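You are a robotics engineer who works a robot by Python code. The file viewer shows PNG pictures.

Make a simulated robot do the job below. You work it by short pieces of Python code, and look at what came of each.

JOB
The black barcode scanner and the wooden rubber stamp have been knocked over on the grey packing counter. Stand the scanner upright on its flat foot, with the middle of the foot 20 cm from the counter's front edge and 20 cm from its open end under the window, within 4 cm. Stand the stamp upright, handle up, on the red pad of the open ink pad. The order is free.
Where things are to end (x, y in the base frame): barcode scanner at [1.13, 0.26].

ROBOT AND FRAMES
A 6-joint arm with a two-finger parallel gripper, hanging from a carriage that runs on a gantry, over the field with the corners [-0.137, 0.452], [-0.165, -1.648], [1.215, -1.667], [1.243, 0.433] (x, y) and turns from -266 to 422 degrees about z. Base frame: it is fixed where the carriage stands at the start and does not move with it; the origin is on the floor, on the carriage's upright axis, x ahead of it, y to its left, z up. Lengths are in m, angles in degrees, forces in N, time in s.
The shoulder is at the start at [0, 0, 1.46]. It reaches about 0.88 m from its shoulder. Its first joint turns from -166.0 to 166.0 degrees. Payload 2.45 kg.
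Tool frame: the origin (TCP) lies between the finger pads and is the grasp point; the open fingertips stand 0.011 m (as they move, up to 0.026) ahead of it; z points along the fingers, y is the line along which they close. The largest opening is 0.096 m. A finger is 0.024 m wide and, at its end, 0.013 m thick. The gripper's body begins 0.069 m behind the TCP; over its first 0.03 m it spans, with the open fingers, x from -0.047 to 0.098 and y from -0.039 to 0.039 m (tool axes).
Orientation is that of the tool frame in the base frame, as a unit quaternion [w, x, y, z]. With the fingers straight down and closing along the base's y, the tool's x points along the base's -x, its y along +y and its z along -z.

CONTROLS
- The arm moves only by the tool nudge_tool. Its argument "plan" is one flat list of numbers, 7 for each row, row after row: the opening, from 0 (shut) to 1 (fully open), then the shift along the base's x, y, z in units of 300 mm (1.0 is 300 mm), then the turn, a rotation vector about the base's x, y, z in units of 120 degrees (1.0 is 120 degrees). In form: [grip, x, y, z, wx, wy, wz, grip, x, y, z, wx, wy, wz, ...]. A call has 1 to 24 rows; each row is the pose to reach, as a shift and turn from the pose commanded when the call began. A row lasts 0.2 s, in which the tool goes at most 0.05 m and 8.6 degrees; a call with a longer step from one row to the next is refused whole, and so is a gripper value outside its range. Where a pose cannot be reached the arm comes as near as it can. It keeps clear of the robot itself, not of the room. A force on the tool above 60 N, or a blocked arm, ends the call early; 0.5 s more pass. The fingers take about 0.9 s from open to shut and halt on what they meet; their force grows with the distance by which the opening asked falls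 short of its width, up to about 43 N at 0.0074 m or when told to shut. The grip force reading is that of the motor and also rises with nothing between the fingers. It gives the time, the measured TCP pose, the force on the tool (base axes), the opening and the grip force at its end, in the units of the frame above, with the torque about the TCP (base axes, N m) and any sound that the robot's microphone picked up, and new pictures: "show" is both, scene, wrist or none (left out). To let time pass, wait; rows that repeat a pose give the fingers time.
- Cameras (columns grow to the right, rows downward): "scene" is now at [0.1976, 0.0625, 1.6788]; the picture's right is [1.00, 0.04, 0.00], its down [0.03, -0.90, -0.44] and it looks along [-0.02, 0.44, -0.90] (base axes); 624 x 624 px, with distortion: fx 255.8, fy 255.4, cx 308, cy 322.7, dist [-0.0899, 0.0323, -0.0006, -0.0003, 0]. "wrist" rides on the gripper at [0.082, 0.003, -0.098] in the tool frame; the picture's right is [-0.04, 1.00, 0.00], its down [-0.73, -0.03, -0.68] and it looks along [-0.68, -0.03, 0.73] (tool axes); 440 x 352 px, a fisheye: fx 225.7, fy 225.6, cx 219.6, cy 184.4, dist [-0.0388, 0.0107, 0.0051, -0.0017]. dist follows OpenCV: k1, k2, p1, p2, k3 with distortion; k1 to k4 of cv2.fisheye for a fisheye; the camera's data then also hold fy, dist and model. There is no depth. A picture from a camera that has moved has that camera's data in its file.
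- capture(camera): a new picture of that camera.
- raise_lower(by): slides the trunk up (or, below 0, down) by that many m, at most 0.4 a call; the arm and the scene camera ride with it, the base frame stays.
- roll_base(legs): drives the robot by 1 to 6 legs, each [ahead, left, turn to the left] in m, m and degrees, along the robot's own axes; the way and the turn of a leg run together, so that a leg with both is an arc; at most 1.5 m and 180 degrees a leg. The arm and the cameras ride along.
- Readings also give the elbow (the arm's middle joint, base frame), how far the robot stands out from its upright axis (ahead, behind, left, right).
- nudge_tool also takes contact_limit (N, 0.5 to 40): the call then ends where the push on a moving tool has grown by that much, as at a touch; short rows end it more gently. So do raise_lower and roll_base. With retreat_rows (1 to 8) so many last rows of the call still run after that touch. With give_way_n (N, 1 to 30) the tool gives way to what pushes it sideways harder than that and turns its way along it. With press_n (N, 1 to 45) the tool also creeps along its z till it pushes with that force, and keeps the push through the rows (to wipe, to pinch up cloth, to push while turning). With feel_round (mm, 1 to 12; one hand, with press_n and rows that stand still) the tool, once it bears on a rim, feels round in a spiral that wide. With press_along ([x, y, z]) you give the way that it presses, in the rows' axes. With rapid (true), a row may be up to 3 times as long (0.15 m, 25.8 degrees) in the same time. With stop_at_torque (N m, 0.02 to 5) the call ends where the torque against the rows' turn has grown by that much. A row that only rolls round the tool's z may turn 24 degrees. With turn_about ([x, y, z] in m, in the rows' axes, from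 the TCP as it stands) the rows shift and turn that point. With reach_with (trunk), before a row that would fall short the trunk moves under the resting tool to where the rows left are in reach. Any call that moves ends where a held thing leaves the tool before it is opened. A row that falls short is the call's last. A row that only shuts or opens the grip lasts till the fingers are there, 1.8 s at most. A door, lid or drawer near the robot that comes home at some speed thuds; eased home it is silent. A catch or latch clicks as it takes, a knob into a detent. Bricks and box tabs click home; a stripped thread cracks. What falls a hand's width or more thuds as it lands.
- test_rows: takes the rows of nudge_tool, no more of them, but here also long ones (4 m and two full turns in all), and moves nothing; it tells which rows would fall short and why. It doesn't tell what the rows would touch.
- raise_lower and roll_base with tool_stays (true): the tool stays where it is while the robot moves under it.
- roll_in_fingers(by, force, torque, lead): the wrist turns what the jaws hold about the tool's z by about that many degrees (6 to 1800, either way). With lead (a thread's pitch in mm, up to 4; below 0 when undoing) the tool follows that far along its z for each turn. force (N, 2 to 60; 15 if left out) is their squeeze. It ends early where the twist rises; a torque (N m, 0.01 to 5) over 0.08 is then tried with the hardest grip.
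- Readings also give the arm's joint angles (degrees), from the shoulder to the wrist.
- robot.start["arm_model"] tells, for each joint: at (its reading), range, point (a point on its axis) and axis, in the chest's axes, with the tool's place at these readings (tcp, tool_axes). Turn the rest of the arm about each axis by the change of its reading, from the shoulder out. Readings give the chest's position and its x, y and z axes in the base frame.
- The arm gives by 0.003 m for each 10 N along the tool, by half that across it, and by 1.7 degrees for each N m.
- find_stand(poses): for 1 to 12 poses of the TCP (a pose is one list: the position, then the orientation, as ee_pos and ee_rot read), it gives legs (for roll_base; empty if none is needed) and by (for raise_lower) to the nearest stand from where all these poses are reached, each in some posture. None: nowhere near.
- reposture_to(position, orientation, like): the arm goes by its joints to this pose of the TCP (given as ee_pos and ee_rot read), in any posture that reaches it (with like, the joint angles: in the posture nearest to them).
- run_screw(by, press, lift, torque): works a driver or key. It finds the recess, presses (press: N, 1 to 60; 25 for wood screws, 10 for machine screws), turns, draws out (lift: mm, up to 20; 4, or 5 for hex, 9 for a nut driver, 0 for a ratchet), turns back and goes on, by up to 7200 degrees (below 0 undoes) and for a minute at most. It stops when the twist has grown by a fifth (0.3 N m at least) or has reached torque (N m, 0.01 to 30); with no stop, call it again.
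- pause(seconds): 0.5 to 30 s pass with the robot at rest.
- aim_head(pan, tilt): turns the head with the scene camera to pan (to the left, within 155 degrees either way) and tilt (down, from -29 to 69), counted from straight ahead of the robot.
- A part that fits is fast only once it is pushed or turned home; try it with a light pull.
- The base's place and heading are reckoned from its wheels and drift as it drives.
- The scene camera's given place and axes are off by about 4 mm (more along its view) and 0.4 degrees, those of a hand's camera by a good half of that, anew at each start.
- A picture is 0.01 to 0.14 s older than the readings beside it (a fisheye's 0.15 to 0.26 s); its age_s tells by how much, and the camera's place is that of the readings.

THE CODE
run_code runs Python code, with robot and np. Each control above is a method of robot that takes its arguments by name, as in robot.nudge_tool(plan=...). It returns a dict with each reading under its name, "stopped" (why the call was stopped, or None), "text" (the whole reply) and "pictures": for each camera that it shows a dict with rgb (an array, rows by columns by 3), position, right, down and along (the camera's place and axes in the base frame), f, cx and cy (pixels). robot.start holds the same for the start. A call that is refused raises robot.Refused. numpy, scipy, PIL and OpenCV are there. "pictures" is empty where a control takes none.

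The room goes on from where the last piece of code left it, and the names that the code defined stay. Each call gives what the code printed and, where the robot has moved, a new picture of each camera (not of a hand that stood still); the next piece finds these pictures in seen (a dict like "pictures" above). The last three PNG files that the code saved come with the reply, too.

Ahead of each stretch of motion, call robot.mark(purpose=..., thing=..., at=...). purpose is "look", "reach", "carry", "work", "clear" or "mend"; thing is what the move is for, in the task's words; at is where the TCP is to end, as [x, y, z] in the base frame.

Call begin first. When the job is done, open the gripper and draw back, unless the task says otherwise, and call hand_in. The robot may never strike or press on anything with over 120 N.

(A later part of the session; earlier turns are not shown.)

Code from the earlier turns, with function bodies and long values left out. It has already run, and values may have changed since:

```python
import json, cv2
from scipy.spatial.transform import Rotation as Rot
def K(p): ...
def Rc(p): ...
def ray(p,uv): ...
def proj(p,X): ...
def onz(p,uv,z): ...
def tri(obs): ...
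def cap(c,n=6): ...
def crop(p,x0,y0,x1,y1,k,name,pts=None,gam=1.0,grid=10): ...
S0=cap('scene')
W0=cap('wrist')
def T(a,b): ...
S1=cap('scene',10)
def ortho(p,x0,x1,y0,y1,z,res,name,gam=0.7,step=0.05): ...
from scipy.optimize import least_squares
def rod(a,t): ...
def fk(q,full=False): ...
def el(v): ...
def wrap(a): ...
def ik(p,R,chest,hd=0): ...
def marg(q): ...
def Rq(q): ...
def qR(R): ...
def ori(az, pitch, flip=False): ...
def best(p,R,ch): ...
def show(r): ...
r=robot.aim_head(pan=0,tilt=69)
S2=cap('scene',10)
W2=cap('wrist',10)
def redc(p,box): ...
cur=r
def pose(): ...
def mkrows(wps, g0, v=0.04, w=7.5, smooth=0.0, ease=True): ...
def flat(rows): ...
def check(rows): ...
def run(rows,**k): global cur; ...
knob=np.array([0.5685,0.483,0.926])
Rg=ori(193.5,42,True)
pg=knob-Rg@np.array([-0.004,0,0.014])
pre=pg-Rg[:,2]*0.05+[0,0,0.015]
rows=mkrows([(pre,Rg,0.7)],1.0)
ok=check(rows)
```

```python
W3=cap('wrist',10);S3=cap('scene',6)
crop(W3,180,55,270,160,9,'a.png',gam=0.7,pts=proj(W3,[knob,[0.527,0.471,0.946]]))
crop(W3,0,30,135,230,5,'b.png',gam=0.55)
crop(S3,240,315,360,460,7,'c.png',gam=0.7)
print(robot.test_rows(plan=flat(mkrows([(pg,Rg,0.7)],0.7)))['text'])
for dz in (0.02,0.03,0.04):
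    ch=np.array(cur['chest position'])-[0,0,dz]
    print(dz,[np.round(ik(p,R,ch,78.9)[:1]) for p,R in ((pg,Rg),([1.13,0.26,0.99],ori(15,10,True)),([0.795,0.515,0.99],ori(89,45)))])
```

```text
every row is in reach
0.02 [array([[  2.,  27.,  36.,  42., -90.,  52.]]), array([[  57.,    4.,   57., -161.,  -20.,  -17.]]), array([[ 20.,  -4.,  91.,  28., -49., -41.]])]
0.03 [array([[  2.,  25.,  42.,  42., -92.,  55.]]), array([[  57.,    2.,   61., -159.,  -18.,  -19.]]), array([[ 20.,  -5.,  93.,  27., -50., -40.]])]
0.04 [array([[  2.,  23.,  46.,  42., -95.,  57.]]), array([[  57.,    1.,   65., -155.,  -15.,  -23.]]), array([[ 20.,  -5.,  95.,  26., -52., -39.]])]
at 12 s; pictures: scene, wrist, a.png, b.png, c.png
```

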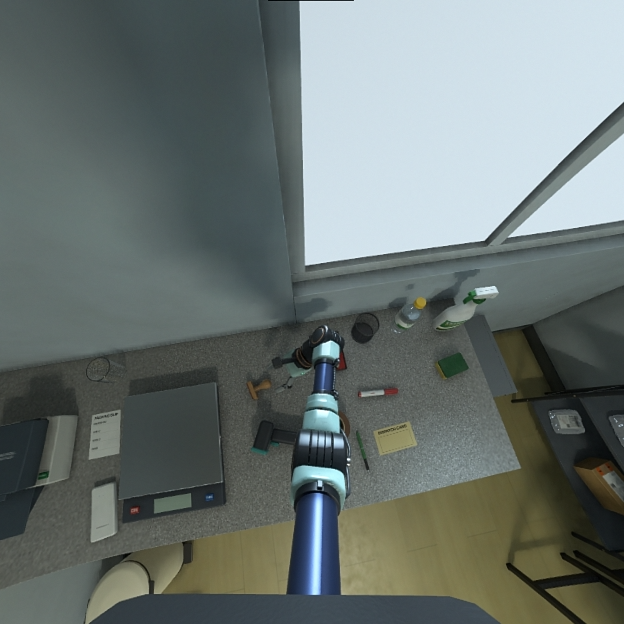

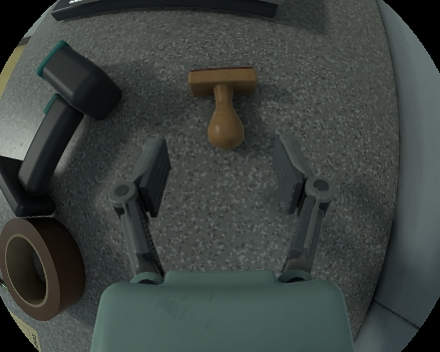

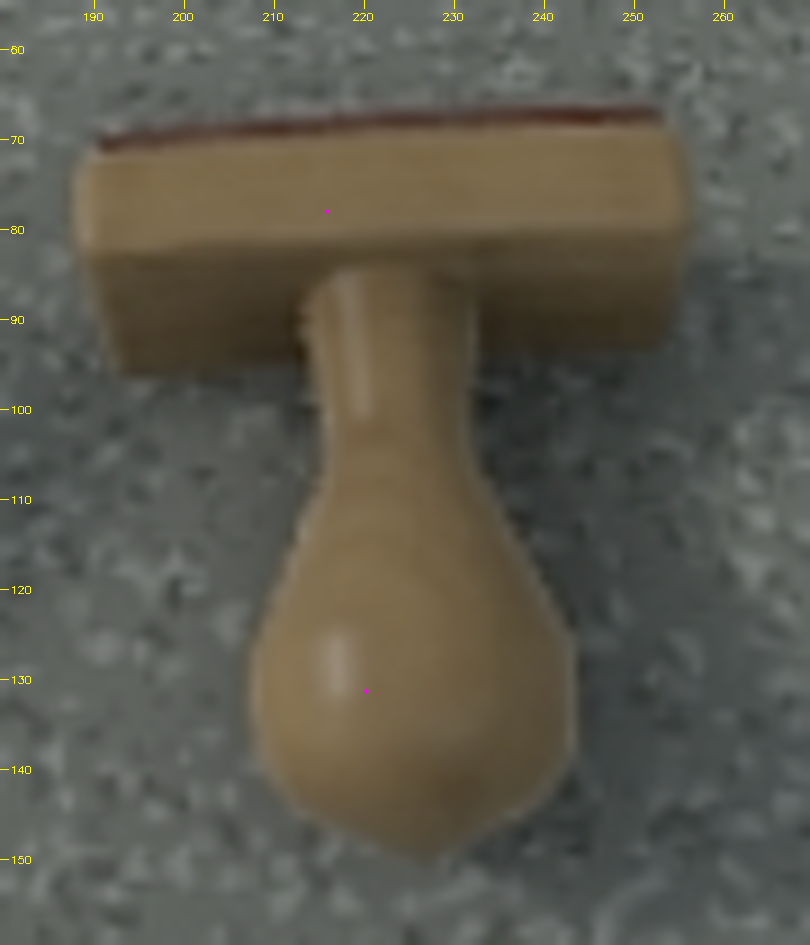

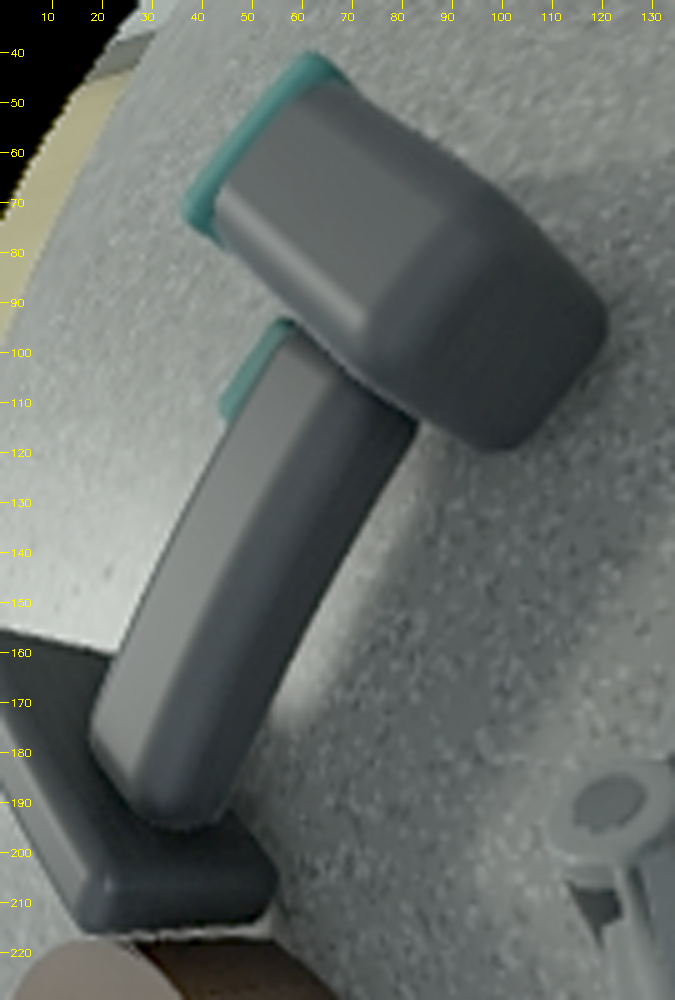

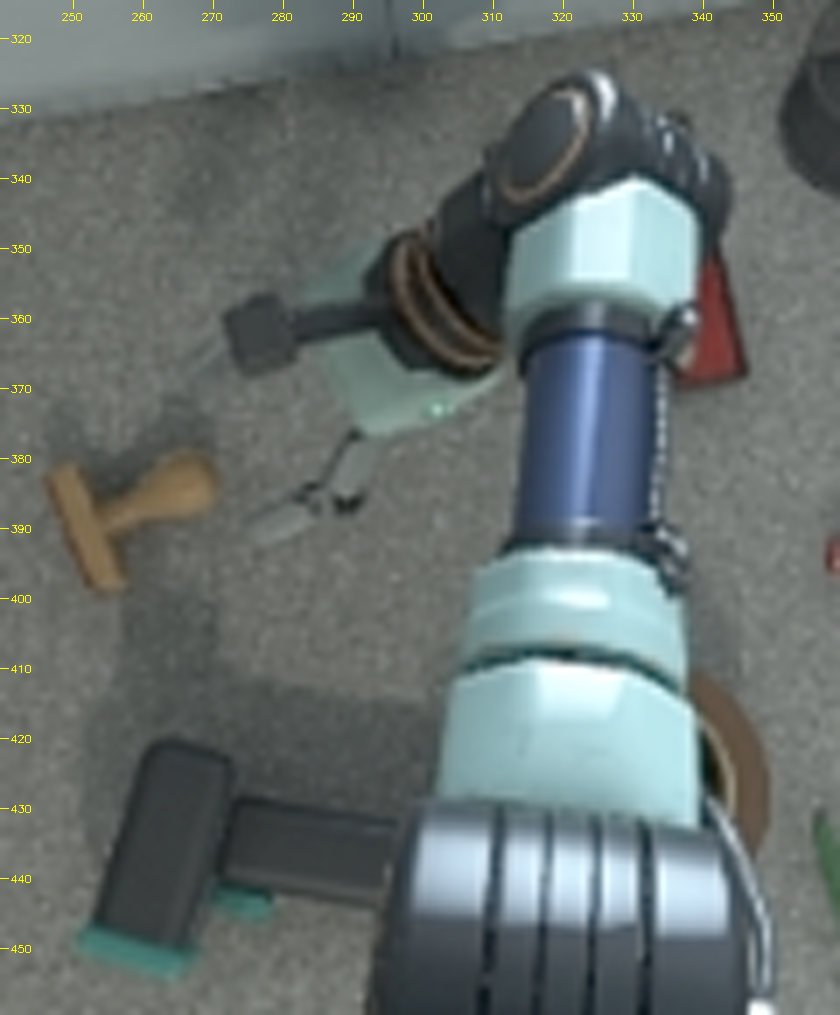

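```python
p3,R3=pose()
def tool(X,p=None,R=None):
    if p is None:p,R=pose()
    return (np.array(X)-p)@R
crop(W3,100,120,345,230,5,'a.png',gam=0.7,pts=proj(W3,[p3+R3@np.array([x,y,z]) for x in(-0.012,0.012) for y in(-0.0333,0.0333) for z in (0,0.02)]))
print(onz(W3,(225.6,131.5),0.926),onz(S3,(266.3,384),0.926),onz(S0,(422,313),0.926))
print(tri([(W3,(225.6,131.5)),(W2,(312.3,37))]))
print(onz(W3,[(188.5,82.5),(256.3,79.8),(190.5,70),(253,66.7)],0.945),onz(W3,[(193,96),(253.5,93.3)],0.911))
```

```text
[0.5677 0.4876 0.926 ] [0.5692 0.4838 0.926 ] [0.5695 0.4815 0.926 ]
(array([0.561 , 0.486 , 0.9066]), [array([-0. , -0.4]), array([-0.2,  0.1])])
[[0.5349 0.4485 0.945 ]
 [0.5207 0.5051 0.945 ]
 [0.5213 0.4466 0.945 ]
 [0.507  0.5002 0.945 ]] [[0.5312 0.4466 0.911 ]
 [0.5161 0.5054 0.911 ]]
at 12 s; pictures: a.png
```

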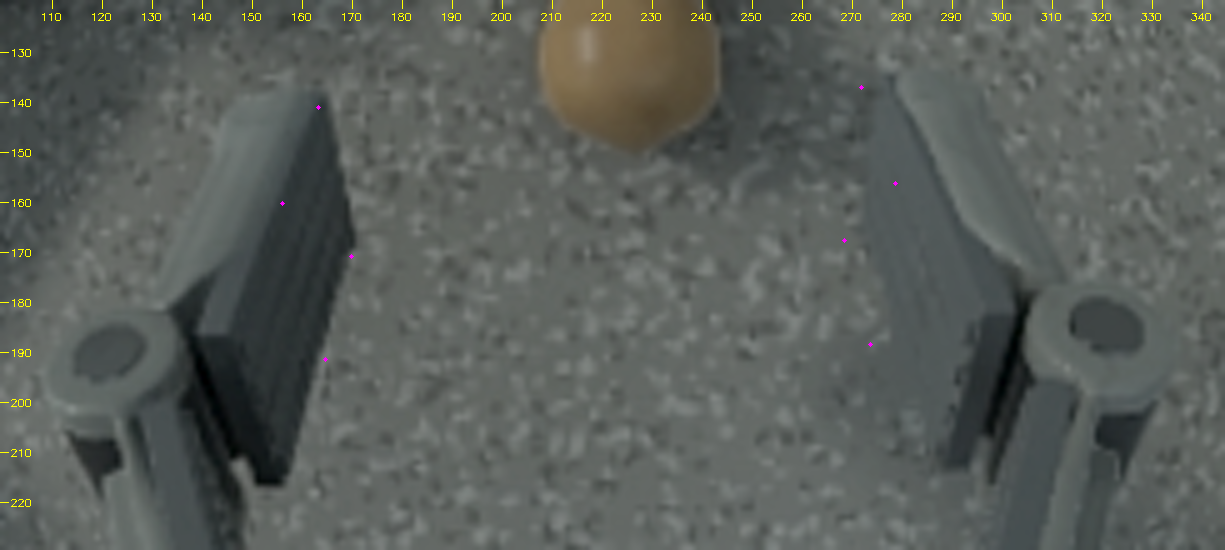

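```python
knob=np.array([0.5692,0.485,0.926]);Rg=ori(194,42,True)
pg=knob-Rg@np.array([-0.004,0,0.0145]);print(pg)
robot.mark(purpose='reach',thing='wooden rubber stamp',at=pg.tolist())
cur=robot.raise_lower(by=-0.02);show(cur)
rows=mkrows([(pg,Rg,0.55)],0.7,v=0.02);check(rows)
run(rows,contact_limit=6)
```

```text
[0.5771 0.487  0.9387]
{'time': 12.7, 'stopped': None, 'ee_pos': [0.6129, 0.4938, 0.9682], 'ee_rot': [-0.402, -0.109, 0.908, -0.05], 'contact_force': [0.8, 0.0, -0.4], 'ft_torque': [0.01, 0.03, -0.02], 'finger_gap': 0.0666, 'grasp_force': 0.1, 'joint angles': [6.2, 26.5, 0.0, 42.5, 39.7, -96.8, 53.8], 'chest position': [0.6344, 0.0921, 1.5592], 'robot x, y, heading': [0.634, 0.0951, 78.9]}
4 margins [19, 22, 24, 26] [  2.  27.  35.  41. -89.  52.]
{'time': 15.2, 'stopped': None, 'ee_pos': [0.5767, 0.4844, 0.9375], 'ee_rot': [-0.406, -0.108, 0.906, -0.05], 'contact_force': [0.1, 0.1, 0.5], 'ft_torque': [-0.02, -0.02, -0.01], 'finger_gap': 0.052, 'grasp_force': 0.1, 'joint angles': [2.3, 27.5, 0.0, 33.8, 41.7, -88.9, 51.4], 'chest position': [0.6344, 0.0921, 1.5592], 'robot x, y, heading': [0.634, 0.0951, 78.9]}
>> joints allow a turn about the tool's z of: [120.0, -220.0]
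at 15 s; pictures: scene, wrist
```

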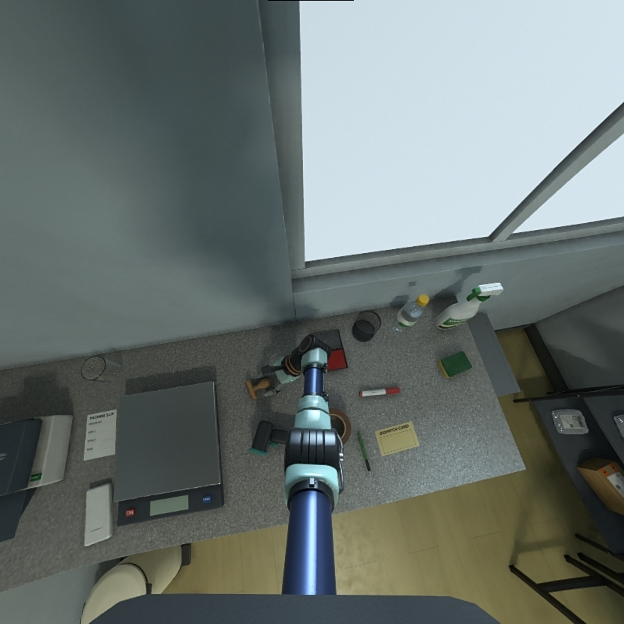

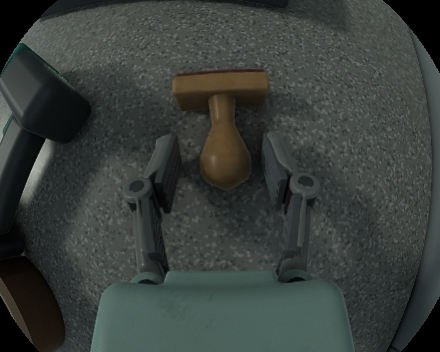

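```python
def wcap(n=8):
    W=cap('wrist',n);p,R=pose();W['position']=W['position']+R@np.array([0,-0.0023,0]);W['p']=p;W['R']=R;return W
W3['position']=W3['position']+R3@np.array([0,-0.0023,0])
W4=wcap()
X,e=tri([(W3,(225.6,131.5)),(W4,(225.7,162.5))]);print(X,e,tool(X),tool(onz(W4,(225.7,162.5),0.926)))
run(np.array([[0.45,0,0.002,0.0005,0,0,0],[0,0,0.002,0.0005,0,0,0]]))
W5=wcap();crop(W5,150,55,300,220,6,'a.png',gam=0.7)
```

```text
[0.5682 0.4842 0.9251] [array([-1.3,  0. ]), array([ 1.8, -0. ])] [-0.0037  0.0019  0.0144] [-0.0032  0.0007  0.0137]
{'time': 16.1, 'stopped': None, 'ee_pos': [0.5772, 0.4879, 0.9376], 'ee_rot': [-0.406, -0.108, 0.906, -0.05], 'contact_force': [-0.3, 0.1, -0.2], 'ft_torque': [0.0, -0.02, -0.01], 'finger_gap': 0.0302, 'grasp_force': 42.6, 'joint angles': [2.3, 28.3, 0.0, 32.5, 41.7, -88.5, 51.1], 'chest position': [0.6344, 0.0921, 1.5592], 'robot x, y, heading': [0.634, 0.0951, 78.9]}
>> joints allow a turn about the tool's z of: [120.0, -220.0]
at 16 s; pictures: scene, wrist, a.png
```

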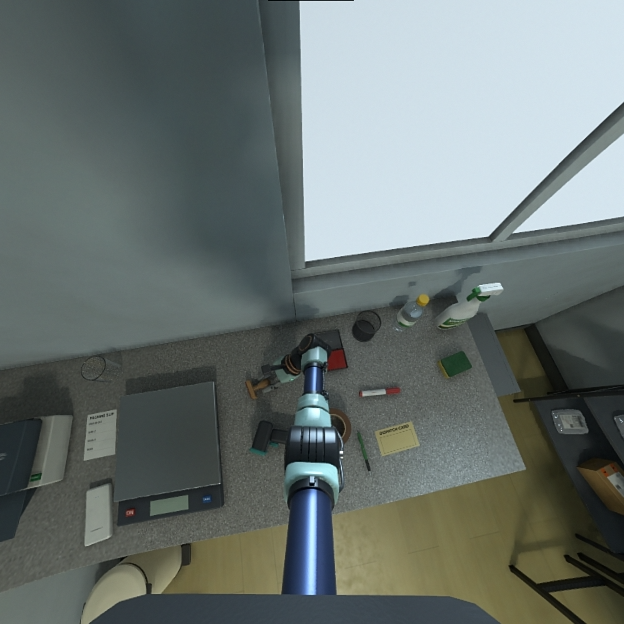

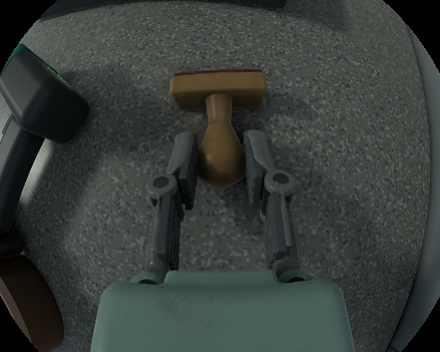

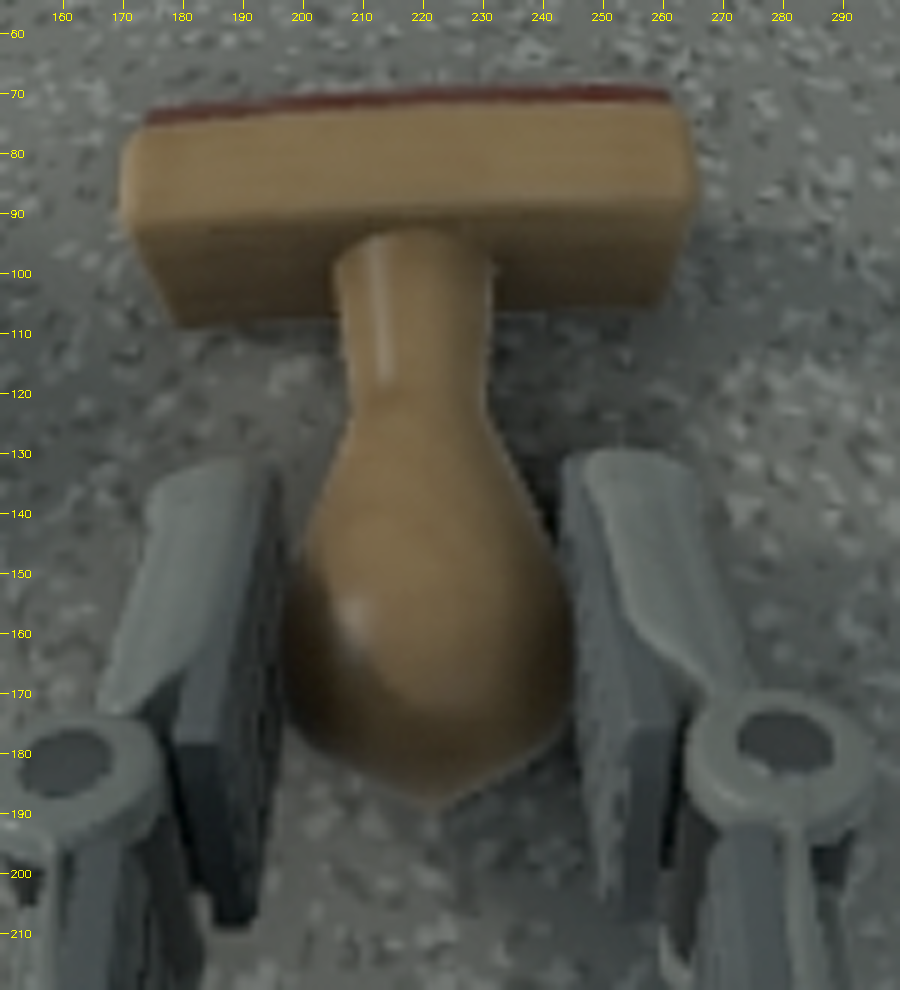

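```python
print(onz(W5,[(170,92.5),(266,88),(174,73),(261.5,69)],0.945),onz(W5,[(178,109),(260,105.5)],0.911))
for a,b in (((188.5,82.5),(170,92.5)),((256.3,79.8),(266,88)),((190.5,70),(174,73)),((253,66.7),(261.5,69)),((193,96.3),(178,109)),((253.5,93.3),(260,105.5))):
    print(tri([(W3,a),(W5,b)]))
p5,R5=pose()
az=np.radians(13.7);tl=np.radians(3)
u=np.array([np.cos(az)*np.cos(tl),np.sin(az)*np.cos(tl),-np.sin(tl)]);ly=np.array([-np.sin(az),np.cos(az),0])
kn=onz(W5,(221,162.5),0.9255);face=kn-0.06*u;print(kn,face)
Rs_t=R5.T@np.c_[np.cross(ly,u),ly,u];face_t=tool(face)
Rs_goal=rod([0,0,1],np.radians(89));Rp=Rs_goal@Rs_t.T
padc=np.array([0.7955,0.518,0.921]);pp=padc-Rp@face_t;print(Rp,pp)
def low(rows,pts):
    p0,R0=pose()
    for a in rows:
        R=Rot.from_rotvec(a[4:]).as_matrix()@R0;print(np.round(np.concatenate([p0+a[1:4]+R@np.array(t) for t in pts]),3))
rows=mkrows([(p5+[0,0,0.045],R5,0),(pp+[0,0,0.035],Rp,0)],0,smooth=0.8);check(rows)
low(rows,[face_t,[0.105,0,-0.09],[0,0,-0.22]]);print(robot.test_rows(plan=flat(rows))['text'])
```

```text
[[0.5367 0.4448 0.945 ]
 [0.5225 0.5017 0.945 ]
 [0.5218 0.443  0.945 ]
 [0.5085 0.4971 0.945 ]] [[0.5331 0.4419 0.911 ]
 [0.5183 0.5019 0.911 ]]
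(array([0.5459, 0.4522, 0.9637]), [array([0. , 0.1]), array([-0.1, -0.2])])
(array([0.5144, 0.5029, 0.9331]), [array([-0.4,  0.6]), array([ 0.5, -0.8])])
(array([0.5312, 0.4492, 0.9598]), [array([-0. , -0.1]), array([0. , 0.2])])
(array([0.4939, 0.4978, 0.9257]), [array([0. , 0.3]), array([ 0. , -0.4])])
(array([0.5452, 0.4516, 0.9391]), [array([-0.4, -0.5]), array([0.6, 0.7])])
(array([0.5184, 0.5025, 0.9127]), [array([-0.8,  0.5]), array([ 1.1, -0.7])])
[0.5703 0.4833 0.9255] [0.5121 0.4691 0.9286]
[[-0.0149 -0.9998  0.0138]
 [-0.7106  0.0203  0.7033]
 [-0.7034  0.0007 -0.7108]] [0.7925 0.5056 0.9881]
18 margins [21, 16, 15, 14, 15, 15, 17, 18, 21, 24, 28, 32, 37, 42, 46, 46, 47, 48] [ 20.  -7.  99.  25. -55. -38.]
[0.512 0.469 0.948 0.575 0.488 1.095 0.737 0.527 1.103]
[0.519 0.468 0.969 0.576 0.483 1.119 0.737 0.526 1.133]
[0.533 0.467 0.969 0.581 0.473 1.123 0.738 0.524 1.15 ]
[0.55  0.466 0.965 0.587 0.461 1.122 0.738 0.519 1.165]
[0.567 0.465 0.962 0.594 0.45  1.12  0.737 0.512 1.178]
[0.584 0.466 0.958 0.602 0.438 1.116 0.737 0.504 1.189]
[0.602 0.467 0.955 0.611 0.427 1.111 0.737 0.494 1.198]
[0.62  0.469 0.953 0.622 0.416 1.105 0.737 0.483 1.206]
[0.639 0.472 0.95  0.634 0.406 1.097 0.737 0.47  1.211]
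[0.657 0.475 0.948 0.648 0.397 1.089 0.739 0.457 1.215]
[0.676 0.479 0.947 0.662 0.388 1.079 0.741 0.443 1.216]
[0.695 0.484 0.947 0.679 0.381 1.069 0.745 0.429 1.216]
[0.714 0.489 0.947 0.696 0.376 1.059 0.749 0.414 1.213]
[0.732 0.495 0.947 0.715 0.371 1.049 0.755 0.399 1.208]
[0.751 0.501 0.949 0.735 0.368 1.038 0.763 0.384 1.202]
[0.769 0.508 0.951 0.756 0.367 1.028 0.772 0.37  1.194]
[0.787 0.515 0.954 0.778 0.367 1.018 0.783 0.357 1.185]
[0.796 0.518 0.956 0.79  0.368 1.013 0.789 0.351 1.179]
every row is in reach
at 16 s; pictures: scene, wrist
```

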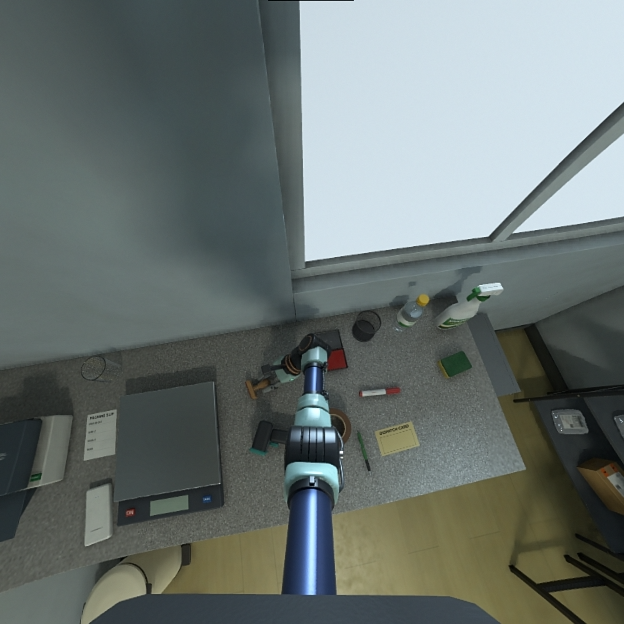

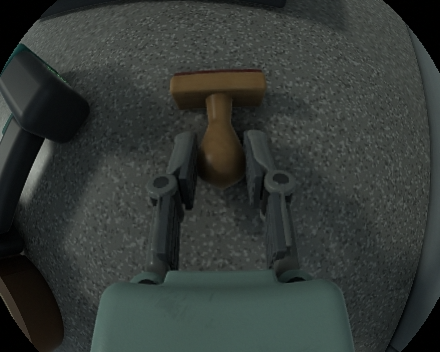

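```python
tl=np.radians(4)
u=np.array([np.cos(az)*np.cos(tl),np.sin(az)*np.cos(tl),-np.sin(tl)]);face=kn-0.06*u
Rs_t=R5.T@np.c_[np.cross(ly,u),ly,u];face_t=tool(face);Rp=Rs_goal@Rs_t.T;pp=padc-Rp@face_t
rows=mkrows([(p5+[0,0,0.045],R5,0),(pp+[0,0,0.025],Rp,0)],0,smooth=0.8)
rows[:,3]+=0.032*np.sin(np.pi*np.linspace(0,1,len(rows))**1.5)
if check(rows):
    robot.mark(purpose='carry',thing='wooden rubber stamp',at=pp.tolist())
    run(rows);W6=wcap();crop(W6,90,10,350,220,4,'a.png',gam=0.7,grid=20)
```

```text
18 margins [21, 16, 14, 13, 13, 13, 14, 15, 17, 20, 24, 28, 33, 39, 44, 45, 47, 50] [ 20.  -7.  97.  27. -52. -40.]
{'time': 19.0, 'stopped': 'stopped in row 12: the held thing left the tool; the commanded pose is now the measured one', 'ee_pos': [0.7038, 0.5007, 1.0331], 'ee_rot': [-0.005, -0.479, 0.864, 0.158], 'contact_force': [-1.0, -0.4, -0.1], 'ft_torque': [0.0, -0.05, 0.01], 'finger_gap': 0.0001, 'grasp_force': 30.3, 'joint angles': [5.5, 4.0, 0.0, 99.4, 13.4, -90.8, 16.9], 'chest position': [0.6344, 0.0921, 1.5592], 'robot x, y, heading': [0.634, 0.0951, 78.9]}
>> joints allow a turn about the tool's z of: [150.0, -190.0]
>> stopped in row 12: the held thing left the tool; the commanded pose is now the measured one
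at 19 s; pictures: scene, wrist, a.png
```

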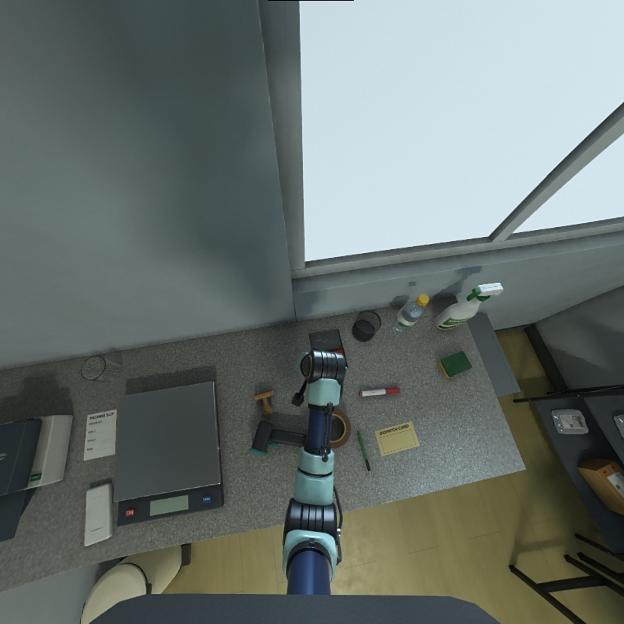

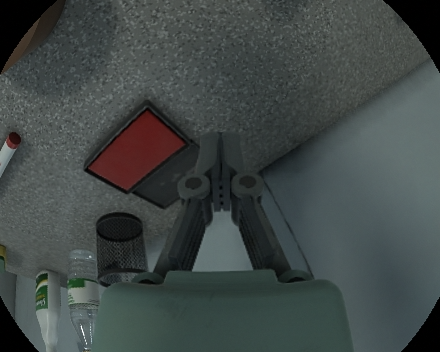

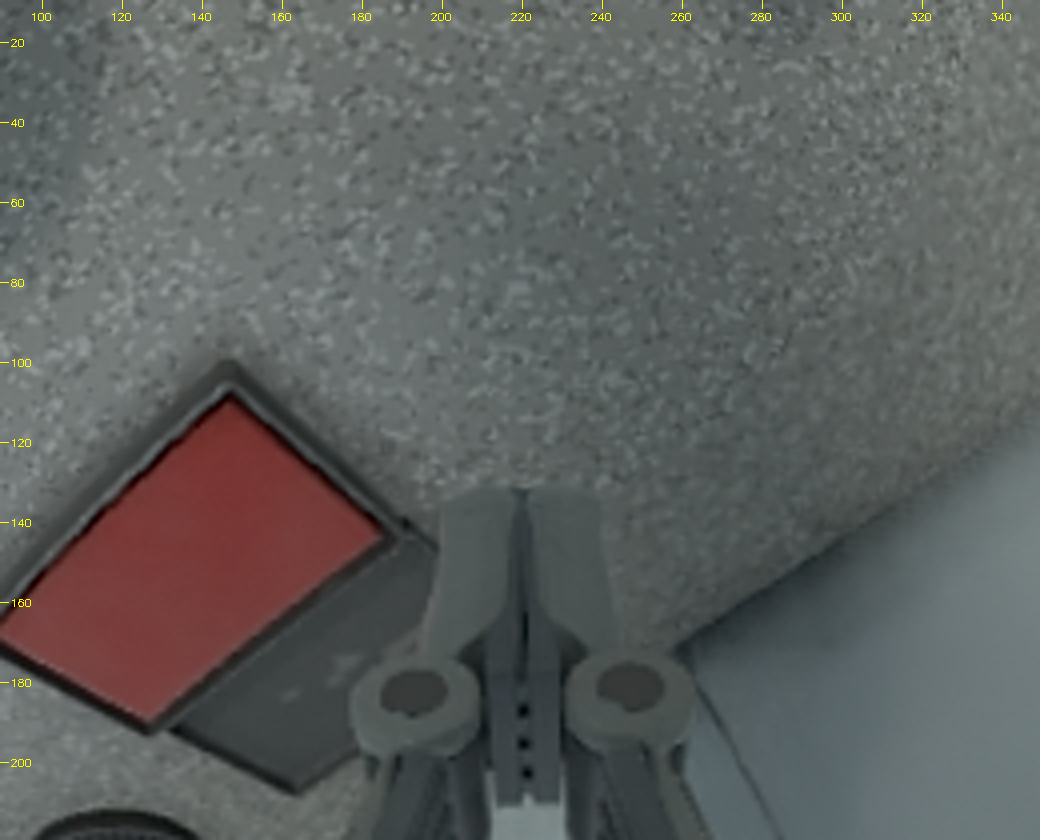

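```python
S6=cap('scene',12)
ortho(S6,0.42,0.86,0.2,0.58,0.925,0.0005,'a.png',step=0.02)
ortho(S3,0.42,0.86,0.2,0.58,0.925,0.0005,'b.png',step=0.02)
```

```text
at 19 s; pictures: a.png, b.png
```

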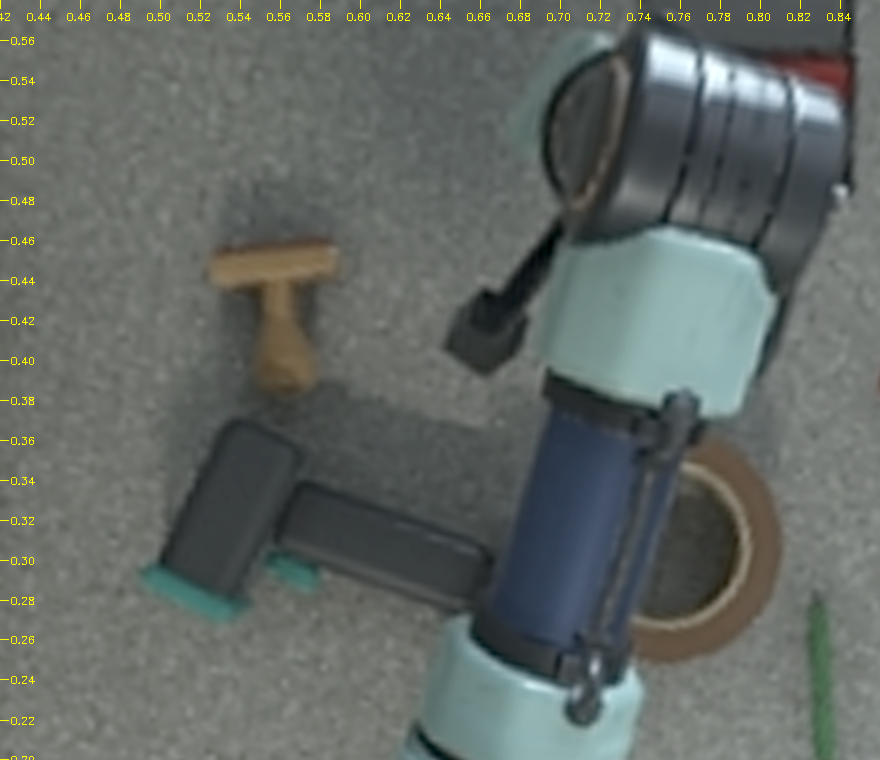

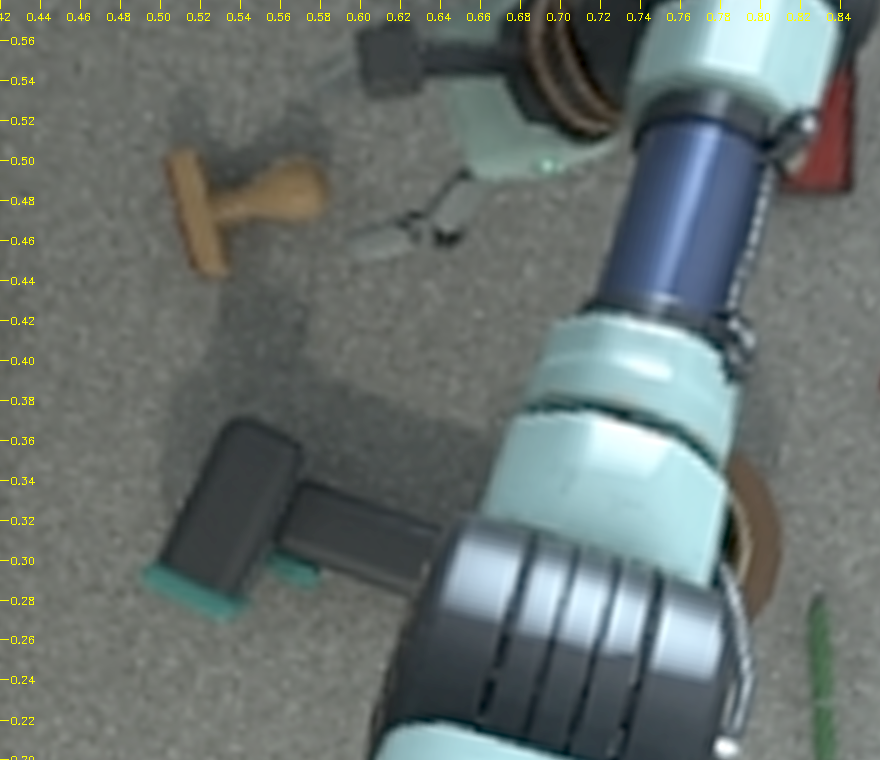

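```python
hc=np.array([0.613,0.3075,0.944]);Rg=ori(-19,80)
pre=hc-Rg[:,2]*0.085
rows=mkrows([(pre,Rg,0.8)],0.0);rows[:,3]+=0.012*np.sin(np.pi*np.linspace(0,1,len(rows)))
print(robot.test_rows(plan=flat(rows))['text'])
for a in (-19,-10,0): print(np.round(ik([1.13,0.26,0.978],ori(a,10,True),np.array(cur['chest position']),78.9)))
if check(rows):
    robot.mark(purpose='reach',thing='barcode scanner',at=hc.tolist())
    run(rows);W7=wcap(10);crop(W7,70,0,350,230,4,'a.png',gam=0.55,grid=10)
    ortho(W7,0.46,0.82,0.19,0.5,0.955,0.0004,'b.png',step=0.02,gam=0.55)
```

```text
every row is in reach
[[  39.   24.   22. -105.  -61.  -45.]
 [  39.   24.   22.   75.   61.  135.]]
[[  43.   15.   39. -110.  -49.  -50.]
 [  43.   15.   39.   70.   49.  130.]]
[[  48.    9.   47. -122.  -37.  -46.]
 [  48.    9.   47.   58.   37.  134.]]
12 margins [24, 23, 22, 21, 19, 17, 15, 13, 10, 8, 6, 5] [ -28.  -16.  120.   -9. -110.  124.]
{'time': 21.8, 'stopped': None, 'ee_pos': [0.5963, 0.3093, 1.0264], 'ee_rot': [0.088, 0.162, 0.983, -0.014], 'contact_force': [1.0, -0.7, 0.1], 'ft_torque': [0.04, 0.01, -0.01], 'finger_gap': 0.0766, 'grasp_force': 0.1, 'joint angles': [-28.8, -15.7, 0.0, 119.2, -8.7, -109.4, 123.9], 'chest position': [0.6345, 0.0921, 1.5592], 'robot x, y, heading': [0.634, 0.0951, 78.9]}
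>> joints allow a turn about the tool's z of: [40.0, -290.0]
at 22 s; pictures: scene, wrist, a.png, b.png
```

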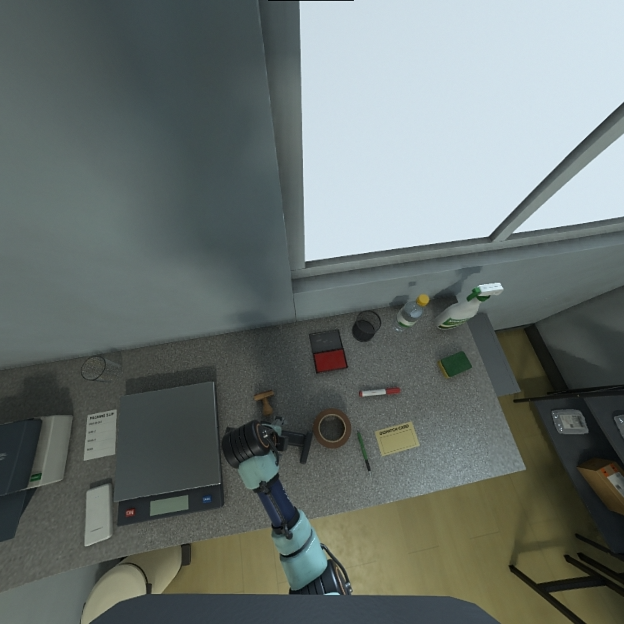

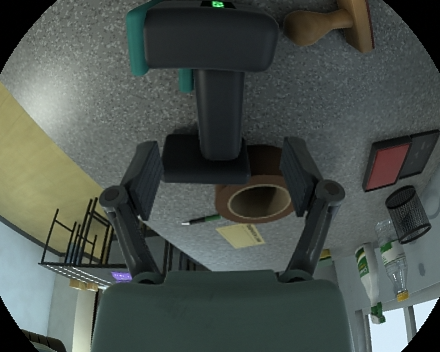

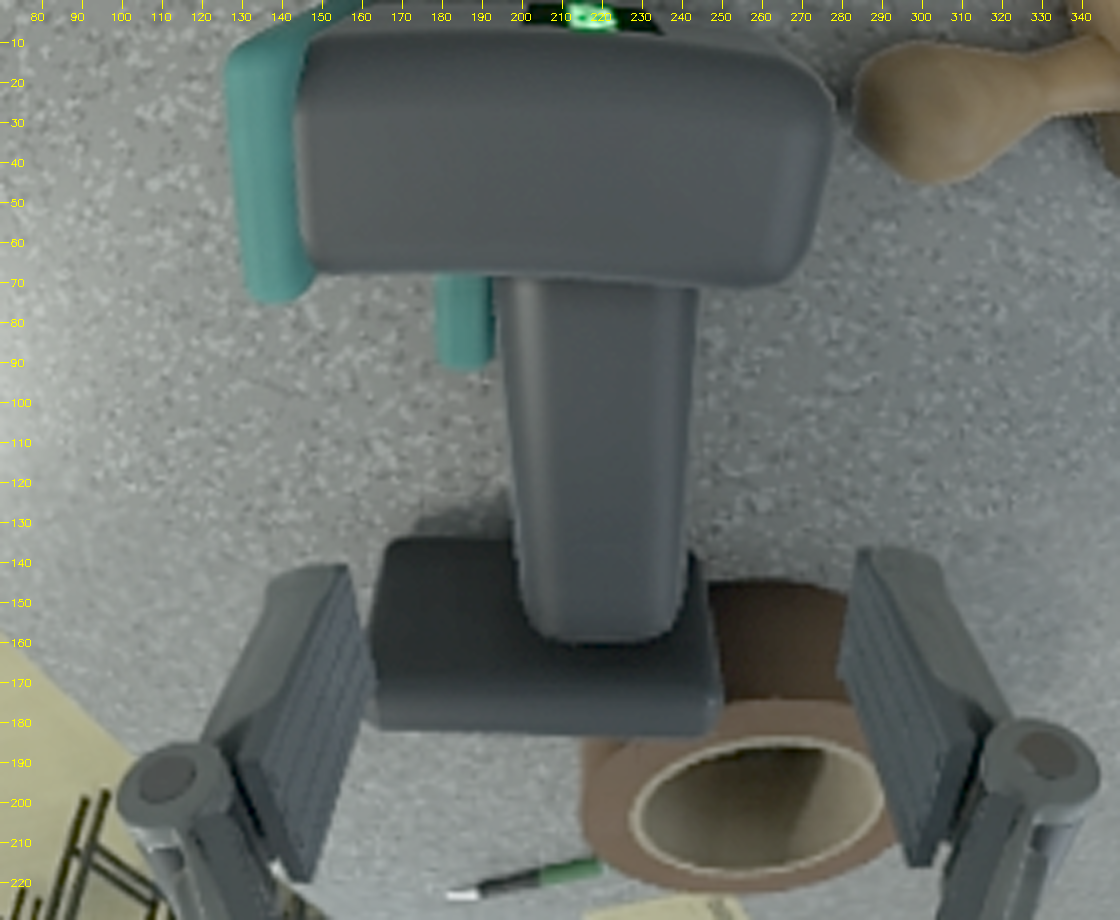

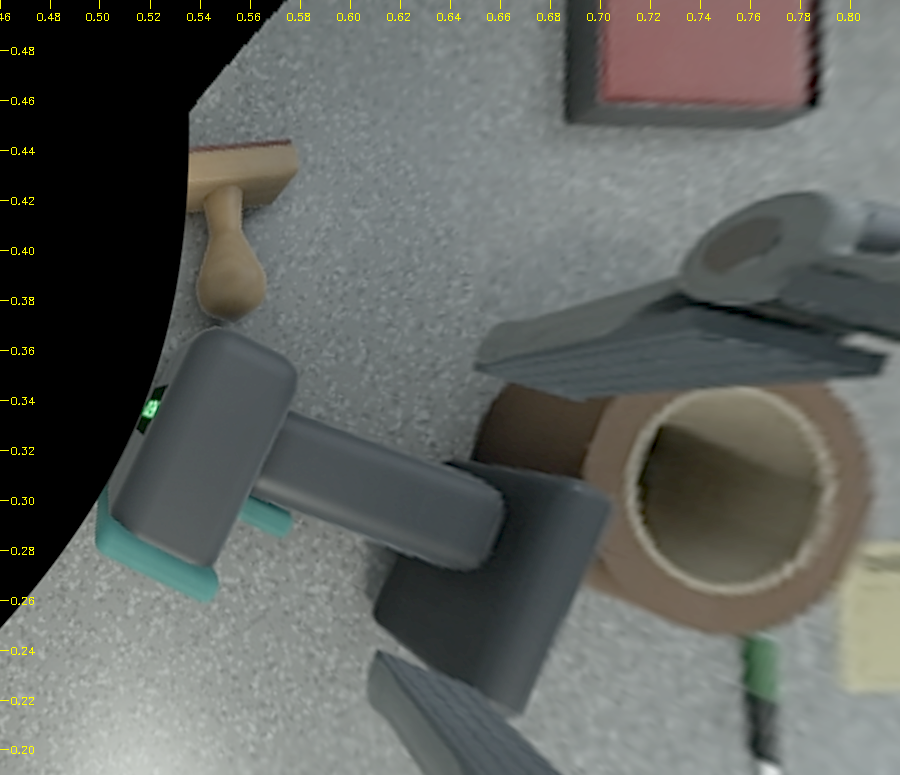

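```python
S7=cap('scene',12);crop(S7,280,415,335,475,14,'a.png',gam=0.6,grid=5)
W0c=dict(W0);W0c['position']=W0['position']+[0,-0.0023,0]
def sd(p,uv,c,R,h,r):
    d=ray(p,uv);t0=(c-p['position'])@d.T
    ts=t0[:,None]+np.linspace(-0.09,0.09,361)[None]
    X=(p['position']+ts[...,None]*d[:,None]-c)@R;q=np.abs(X)-(h-r)
    return (np.linalg.norm(np.maximum(q,0),axis=2)+np.minimum(q.max(2),0)-r).min(1)/t0*p['f']
def fitbox(obs,c,az,h,r,pr=None):
    def f(x):
        R=Rot.from_euler('ZYX',x[3:6],degrees=True).as_matrix()
        o=[sd(p,np.array(uv,float),x[:3]+x[9+3*i:12+3*i],R,x[6:9],r) for i,(p,uv) in enumerate(obs)]
        return np.concatenate(o+[x[9:]/0.002*0.5,(x[6:9]-h)/0.02,x[4:6]/20,(x[:3]-c)/0.03])
    x=least_squares(f,np.r_[c,az,0,0,h,np.zeros(3*len(obs))],x_scale=np.r_[[.001]*3,1,1,1,[.001]*(3+3*len(obs))],diff_step=None,loss='soft_l1',f_scale=0.5)
    print('c',x.x[:3],'ypr',x.x[3:6],'h',x.x[6:9],'off',x.x[9:],'rms',np.std(x.fun));return x.x
fo=[(W7,[(172,133.3),(185,133.6),(196,134),(164.5,142),(162.5,153),(168,182),(190,182.8),(212,183.3),(243,183.5),(250,173),(247.5,155),(245,141)]),
    (W0c,[(352,248),(356,259),(370,265),(382,265),(385.5,256),(360,231.5),(370,234.5),(352,233.5)]),
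    (W3,[(3,155.5),(20,160),(3,190),(13,208),(25,216),(45,214.5),(55.5,205),(50,196)]),
    (S0,[(474,365),(471.3,378),(464,388),(456,389),(456,382),(459,375),(472,358.5)])]
xf=fitbox(fo,np.array([0.648,0.27,0.944]),-23,np.array([0.007,0.043,0.034]),0.004)
ho=[(W7,[(193.5,72),(195.3,95),(197,115),(198.5,132),(244,75),(243,100),(242,120),(241.3,134)]),
    (W0c,[(396,216.5),(385,226),(376,235),(415,222),(400,237),(388,247.5)]),
    (W3,[(46,115),(35,137),(24,160),(80,120),(67,142),(55,168)]),
    (S0,[(440,353),(450,357),(460,360.5),(442,367),(452,371)])]
xh=fitbox(ho,np.array([0.605,0.307,0.944]),-20,np.array([0.07,0.017,0.015]),0.007)
```

```text
c [0.6616 0.2679 0.9428] ypr [-26.1664  -0.1553  -1.8601] h [0.0092 0.0444 0.0291] off [-0.0023  0.0004  0.001  -0.      0.0004  0.0004  0.0017 -0.0001 -0.0019
  0.0005 -0.0008  0.    ] rms 0.3073559004092747
c [0.6062 0.3056 0.942 ] ypr [-19.8669   0.2717  -0.2208] h [0.07   0.0195 0.0116] off [-0.0001 -0.0003  0.0006 -0.0001 -0.0001 -0.0002  0.0001  0.0003 -0.0002
  0.0001  0.0001 -0.0001] rms 0.26948284209244444
at 22 s; pictures: a.png
```

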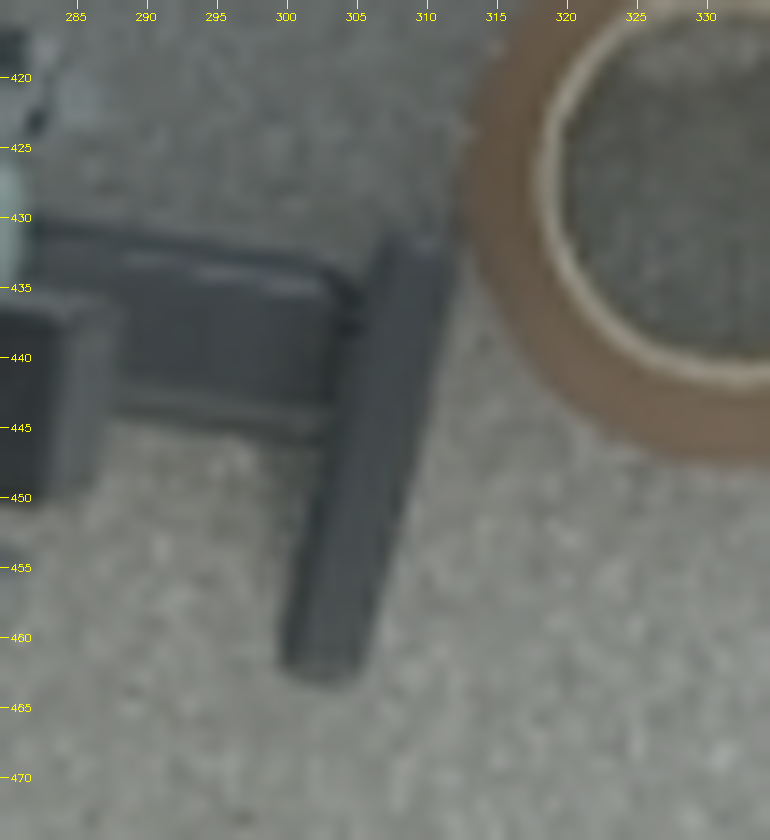

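```python
e=onz(S7,[(311.8,435),(305.8,461)],0.95);print(e,np.degrees(np.arctan2(*(e[0]-e[1])[[1,0]]))-90)
fo2=fo+[(S7,[(311.8,435),(310,443),(308,452),(305.8,461),(299.5,459),(301.3,450),(306.3,432.5),(303,463.7),(309,430)])]
xf=fitbox(fo2,np.array([0.66,0.27,0.943]),-25,np.array([0.008,0.044,0.032]),0.004)
print(onz(W7,[(172,133.3),(196,134)],0.911),onz(W7,[(168,182),(243,183.5)],0.972), onz(W7,(186,92),0.947),onz(W7,(220,68.5),0.968))
```

```text
[[0.6869 0.2998 0.95  ]
 [0.6555 0.2328 0.95  ]] -25.09680826522313
c [0.6624 0.2685 0.9423] ypr [-26.0311  -0.0512  -1.7209] h [0.0092 0.0446 0.0291] off [-0.0028 -0.0004  0.001  -0.      0.0004  0.0005  0.0009 -0.0007 -0.0014
  0.0003 -0.0011 -0.0002  0.0006  0.0027 -0.    ] rms 0.31674534017244677
[[0.6389 0.2344 0.911 ]
 [0.6509 0.2595 0.911 ]] [[0.6516 0.2319 0.972 ]
 [0.6816 0.3014 0.972 ]] [0.5797 0.2863 0.947 ] [0.5618 0.3224 0.968 ]
at 22 s; pictures: none, as the robot has not moved
```

```python
hc=np.array([0.6118,0.3036,0.9435]);Rg=ori(-20,80)
robot.mark(purpose='reach',thing='barcode scanner',at=hc.tolist())
rows=mkrows([(hc,Rg,0.65)],0.8,v=0.025);check(rows);run(rows)
W8=wcap();crop(W8,70,0,350,260,4,'a.png',gam=0.55)
```

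```text
5 margins [8, 12, 16, 20, 22] [-26. -17. 105.  -8. -93. 125.]
{'time': 23.3, 'stopped': None, 'ee_pos': [0.6163, 0.3056, 0.945], 'ee_rot': [0.085, 0.172, 0.981, -0.016], 'contact_force': [-0.1, 0.2, 1.0], 'ft_torque': [0.01, -0.04, -0.02], 'finger_gap': 0.0609, 'grasp_force': 0.1, 'joint angles': [-24.7, -16.9, 0.0, 105.0, -8.1, -93.5, 123.3], 'chest position': [0.6344, 0.0921, 1.5592], 'robot x, y, heading': [0.634, 0.0951, 78.9]}
>> joints allow a turn about the tool's z of: [40.0, -290.0]
at 23 s; pictures: scene, wrist, a.png
```

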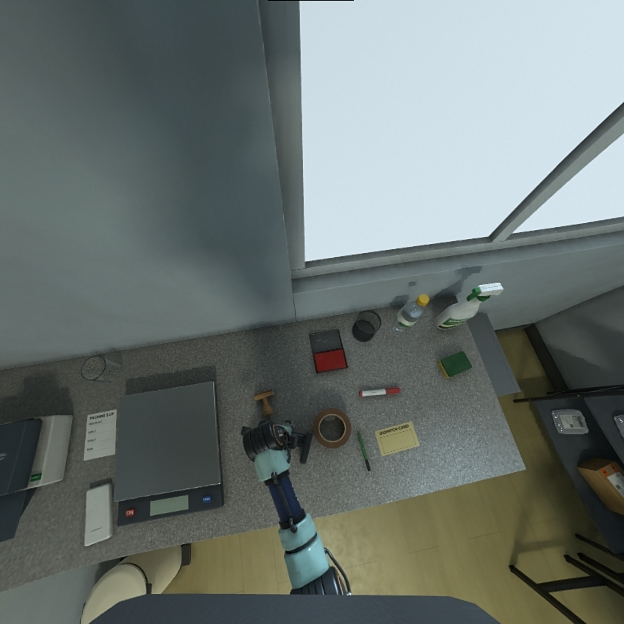

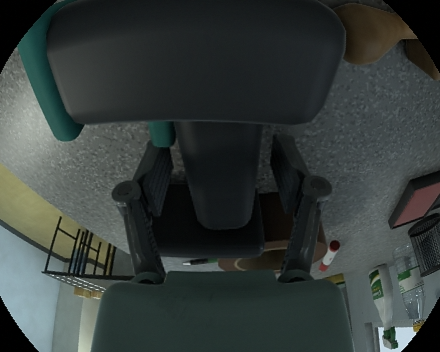

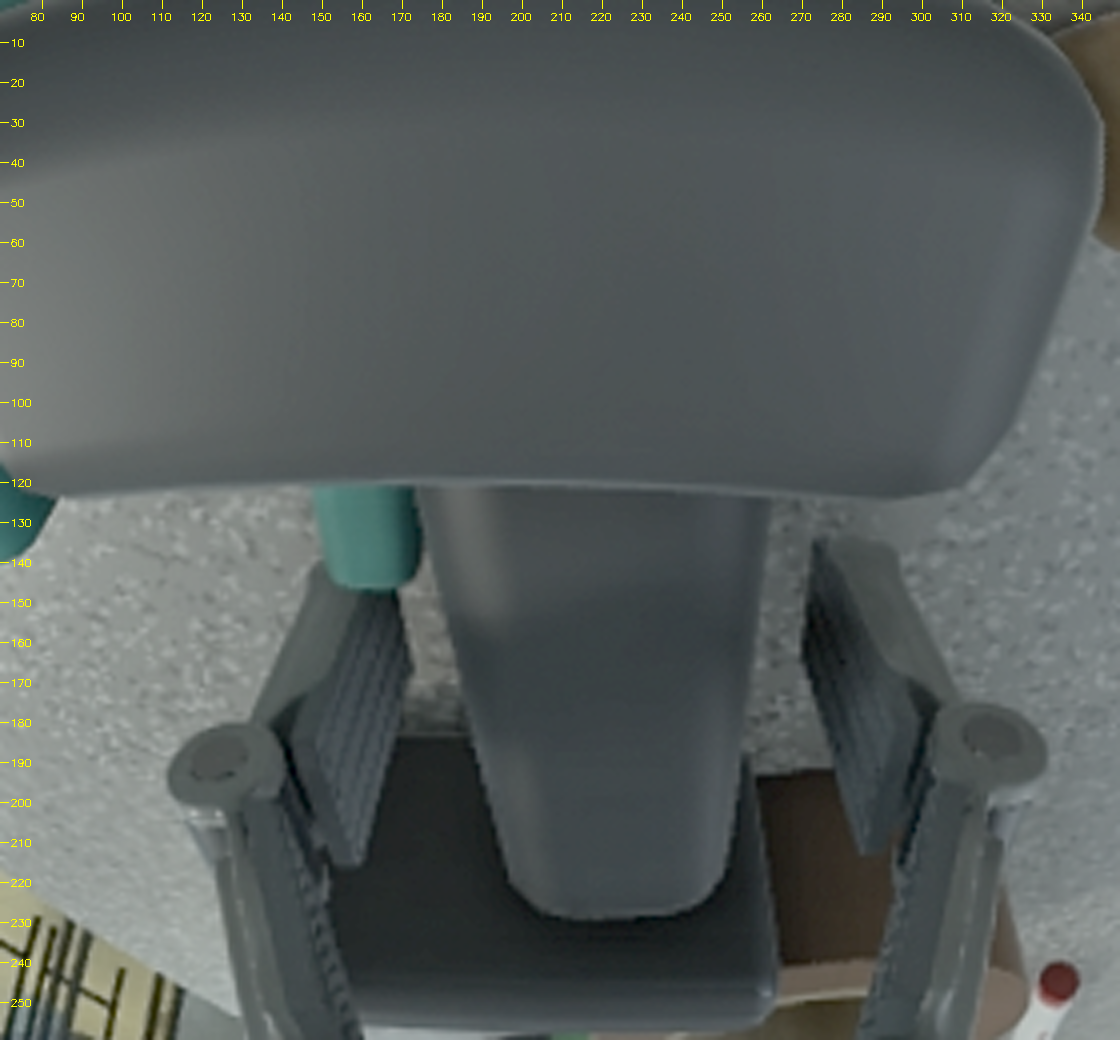

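```python
print(tool(onz(W8,(162,147),0.948)))
run(np.array([[0,0,0,0,0,0,0.]]))
W9=wcap();crop(W9,70,60,350,280,4,'a.png',gam=0.55)
```

```text
[ 0.0265 -0.0293 -0.0076]
{'time': 24.4, 'stopped': None, 'ee_pos': [0.6163, 0.3056, 0.9452], 'ee_rot': [0.085, 0.172, 0.981, -0.016], 'contact_force': [-0.2, 0.3, 0.1], 'ft_torque': [0.05, 0.03, -0.04], 'finger_gap': 0.0402, 'grasp_force': 42.0, 'joint angles': [-24.7, -16.9, 0.0, 105.0, -8.1, -93.5, 123.4], 'chest position': [0.6344, 0.0921, 1.5592], 'robot x, y, heading': [0.634, 0.0951, 78.9]}
>> mean force: [-0.02, -0.14, -0.19]
>> joints allow a turn about the tool's z of: [40.0, -290.0]
at 24 s; pictures: scene, wrist, a.png
```

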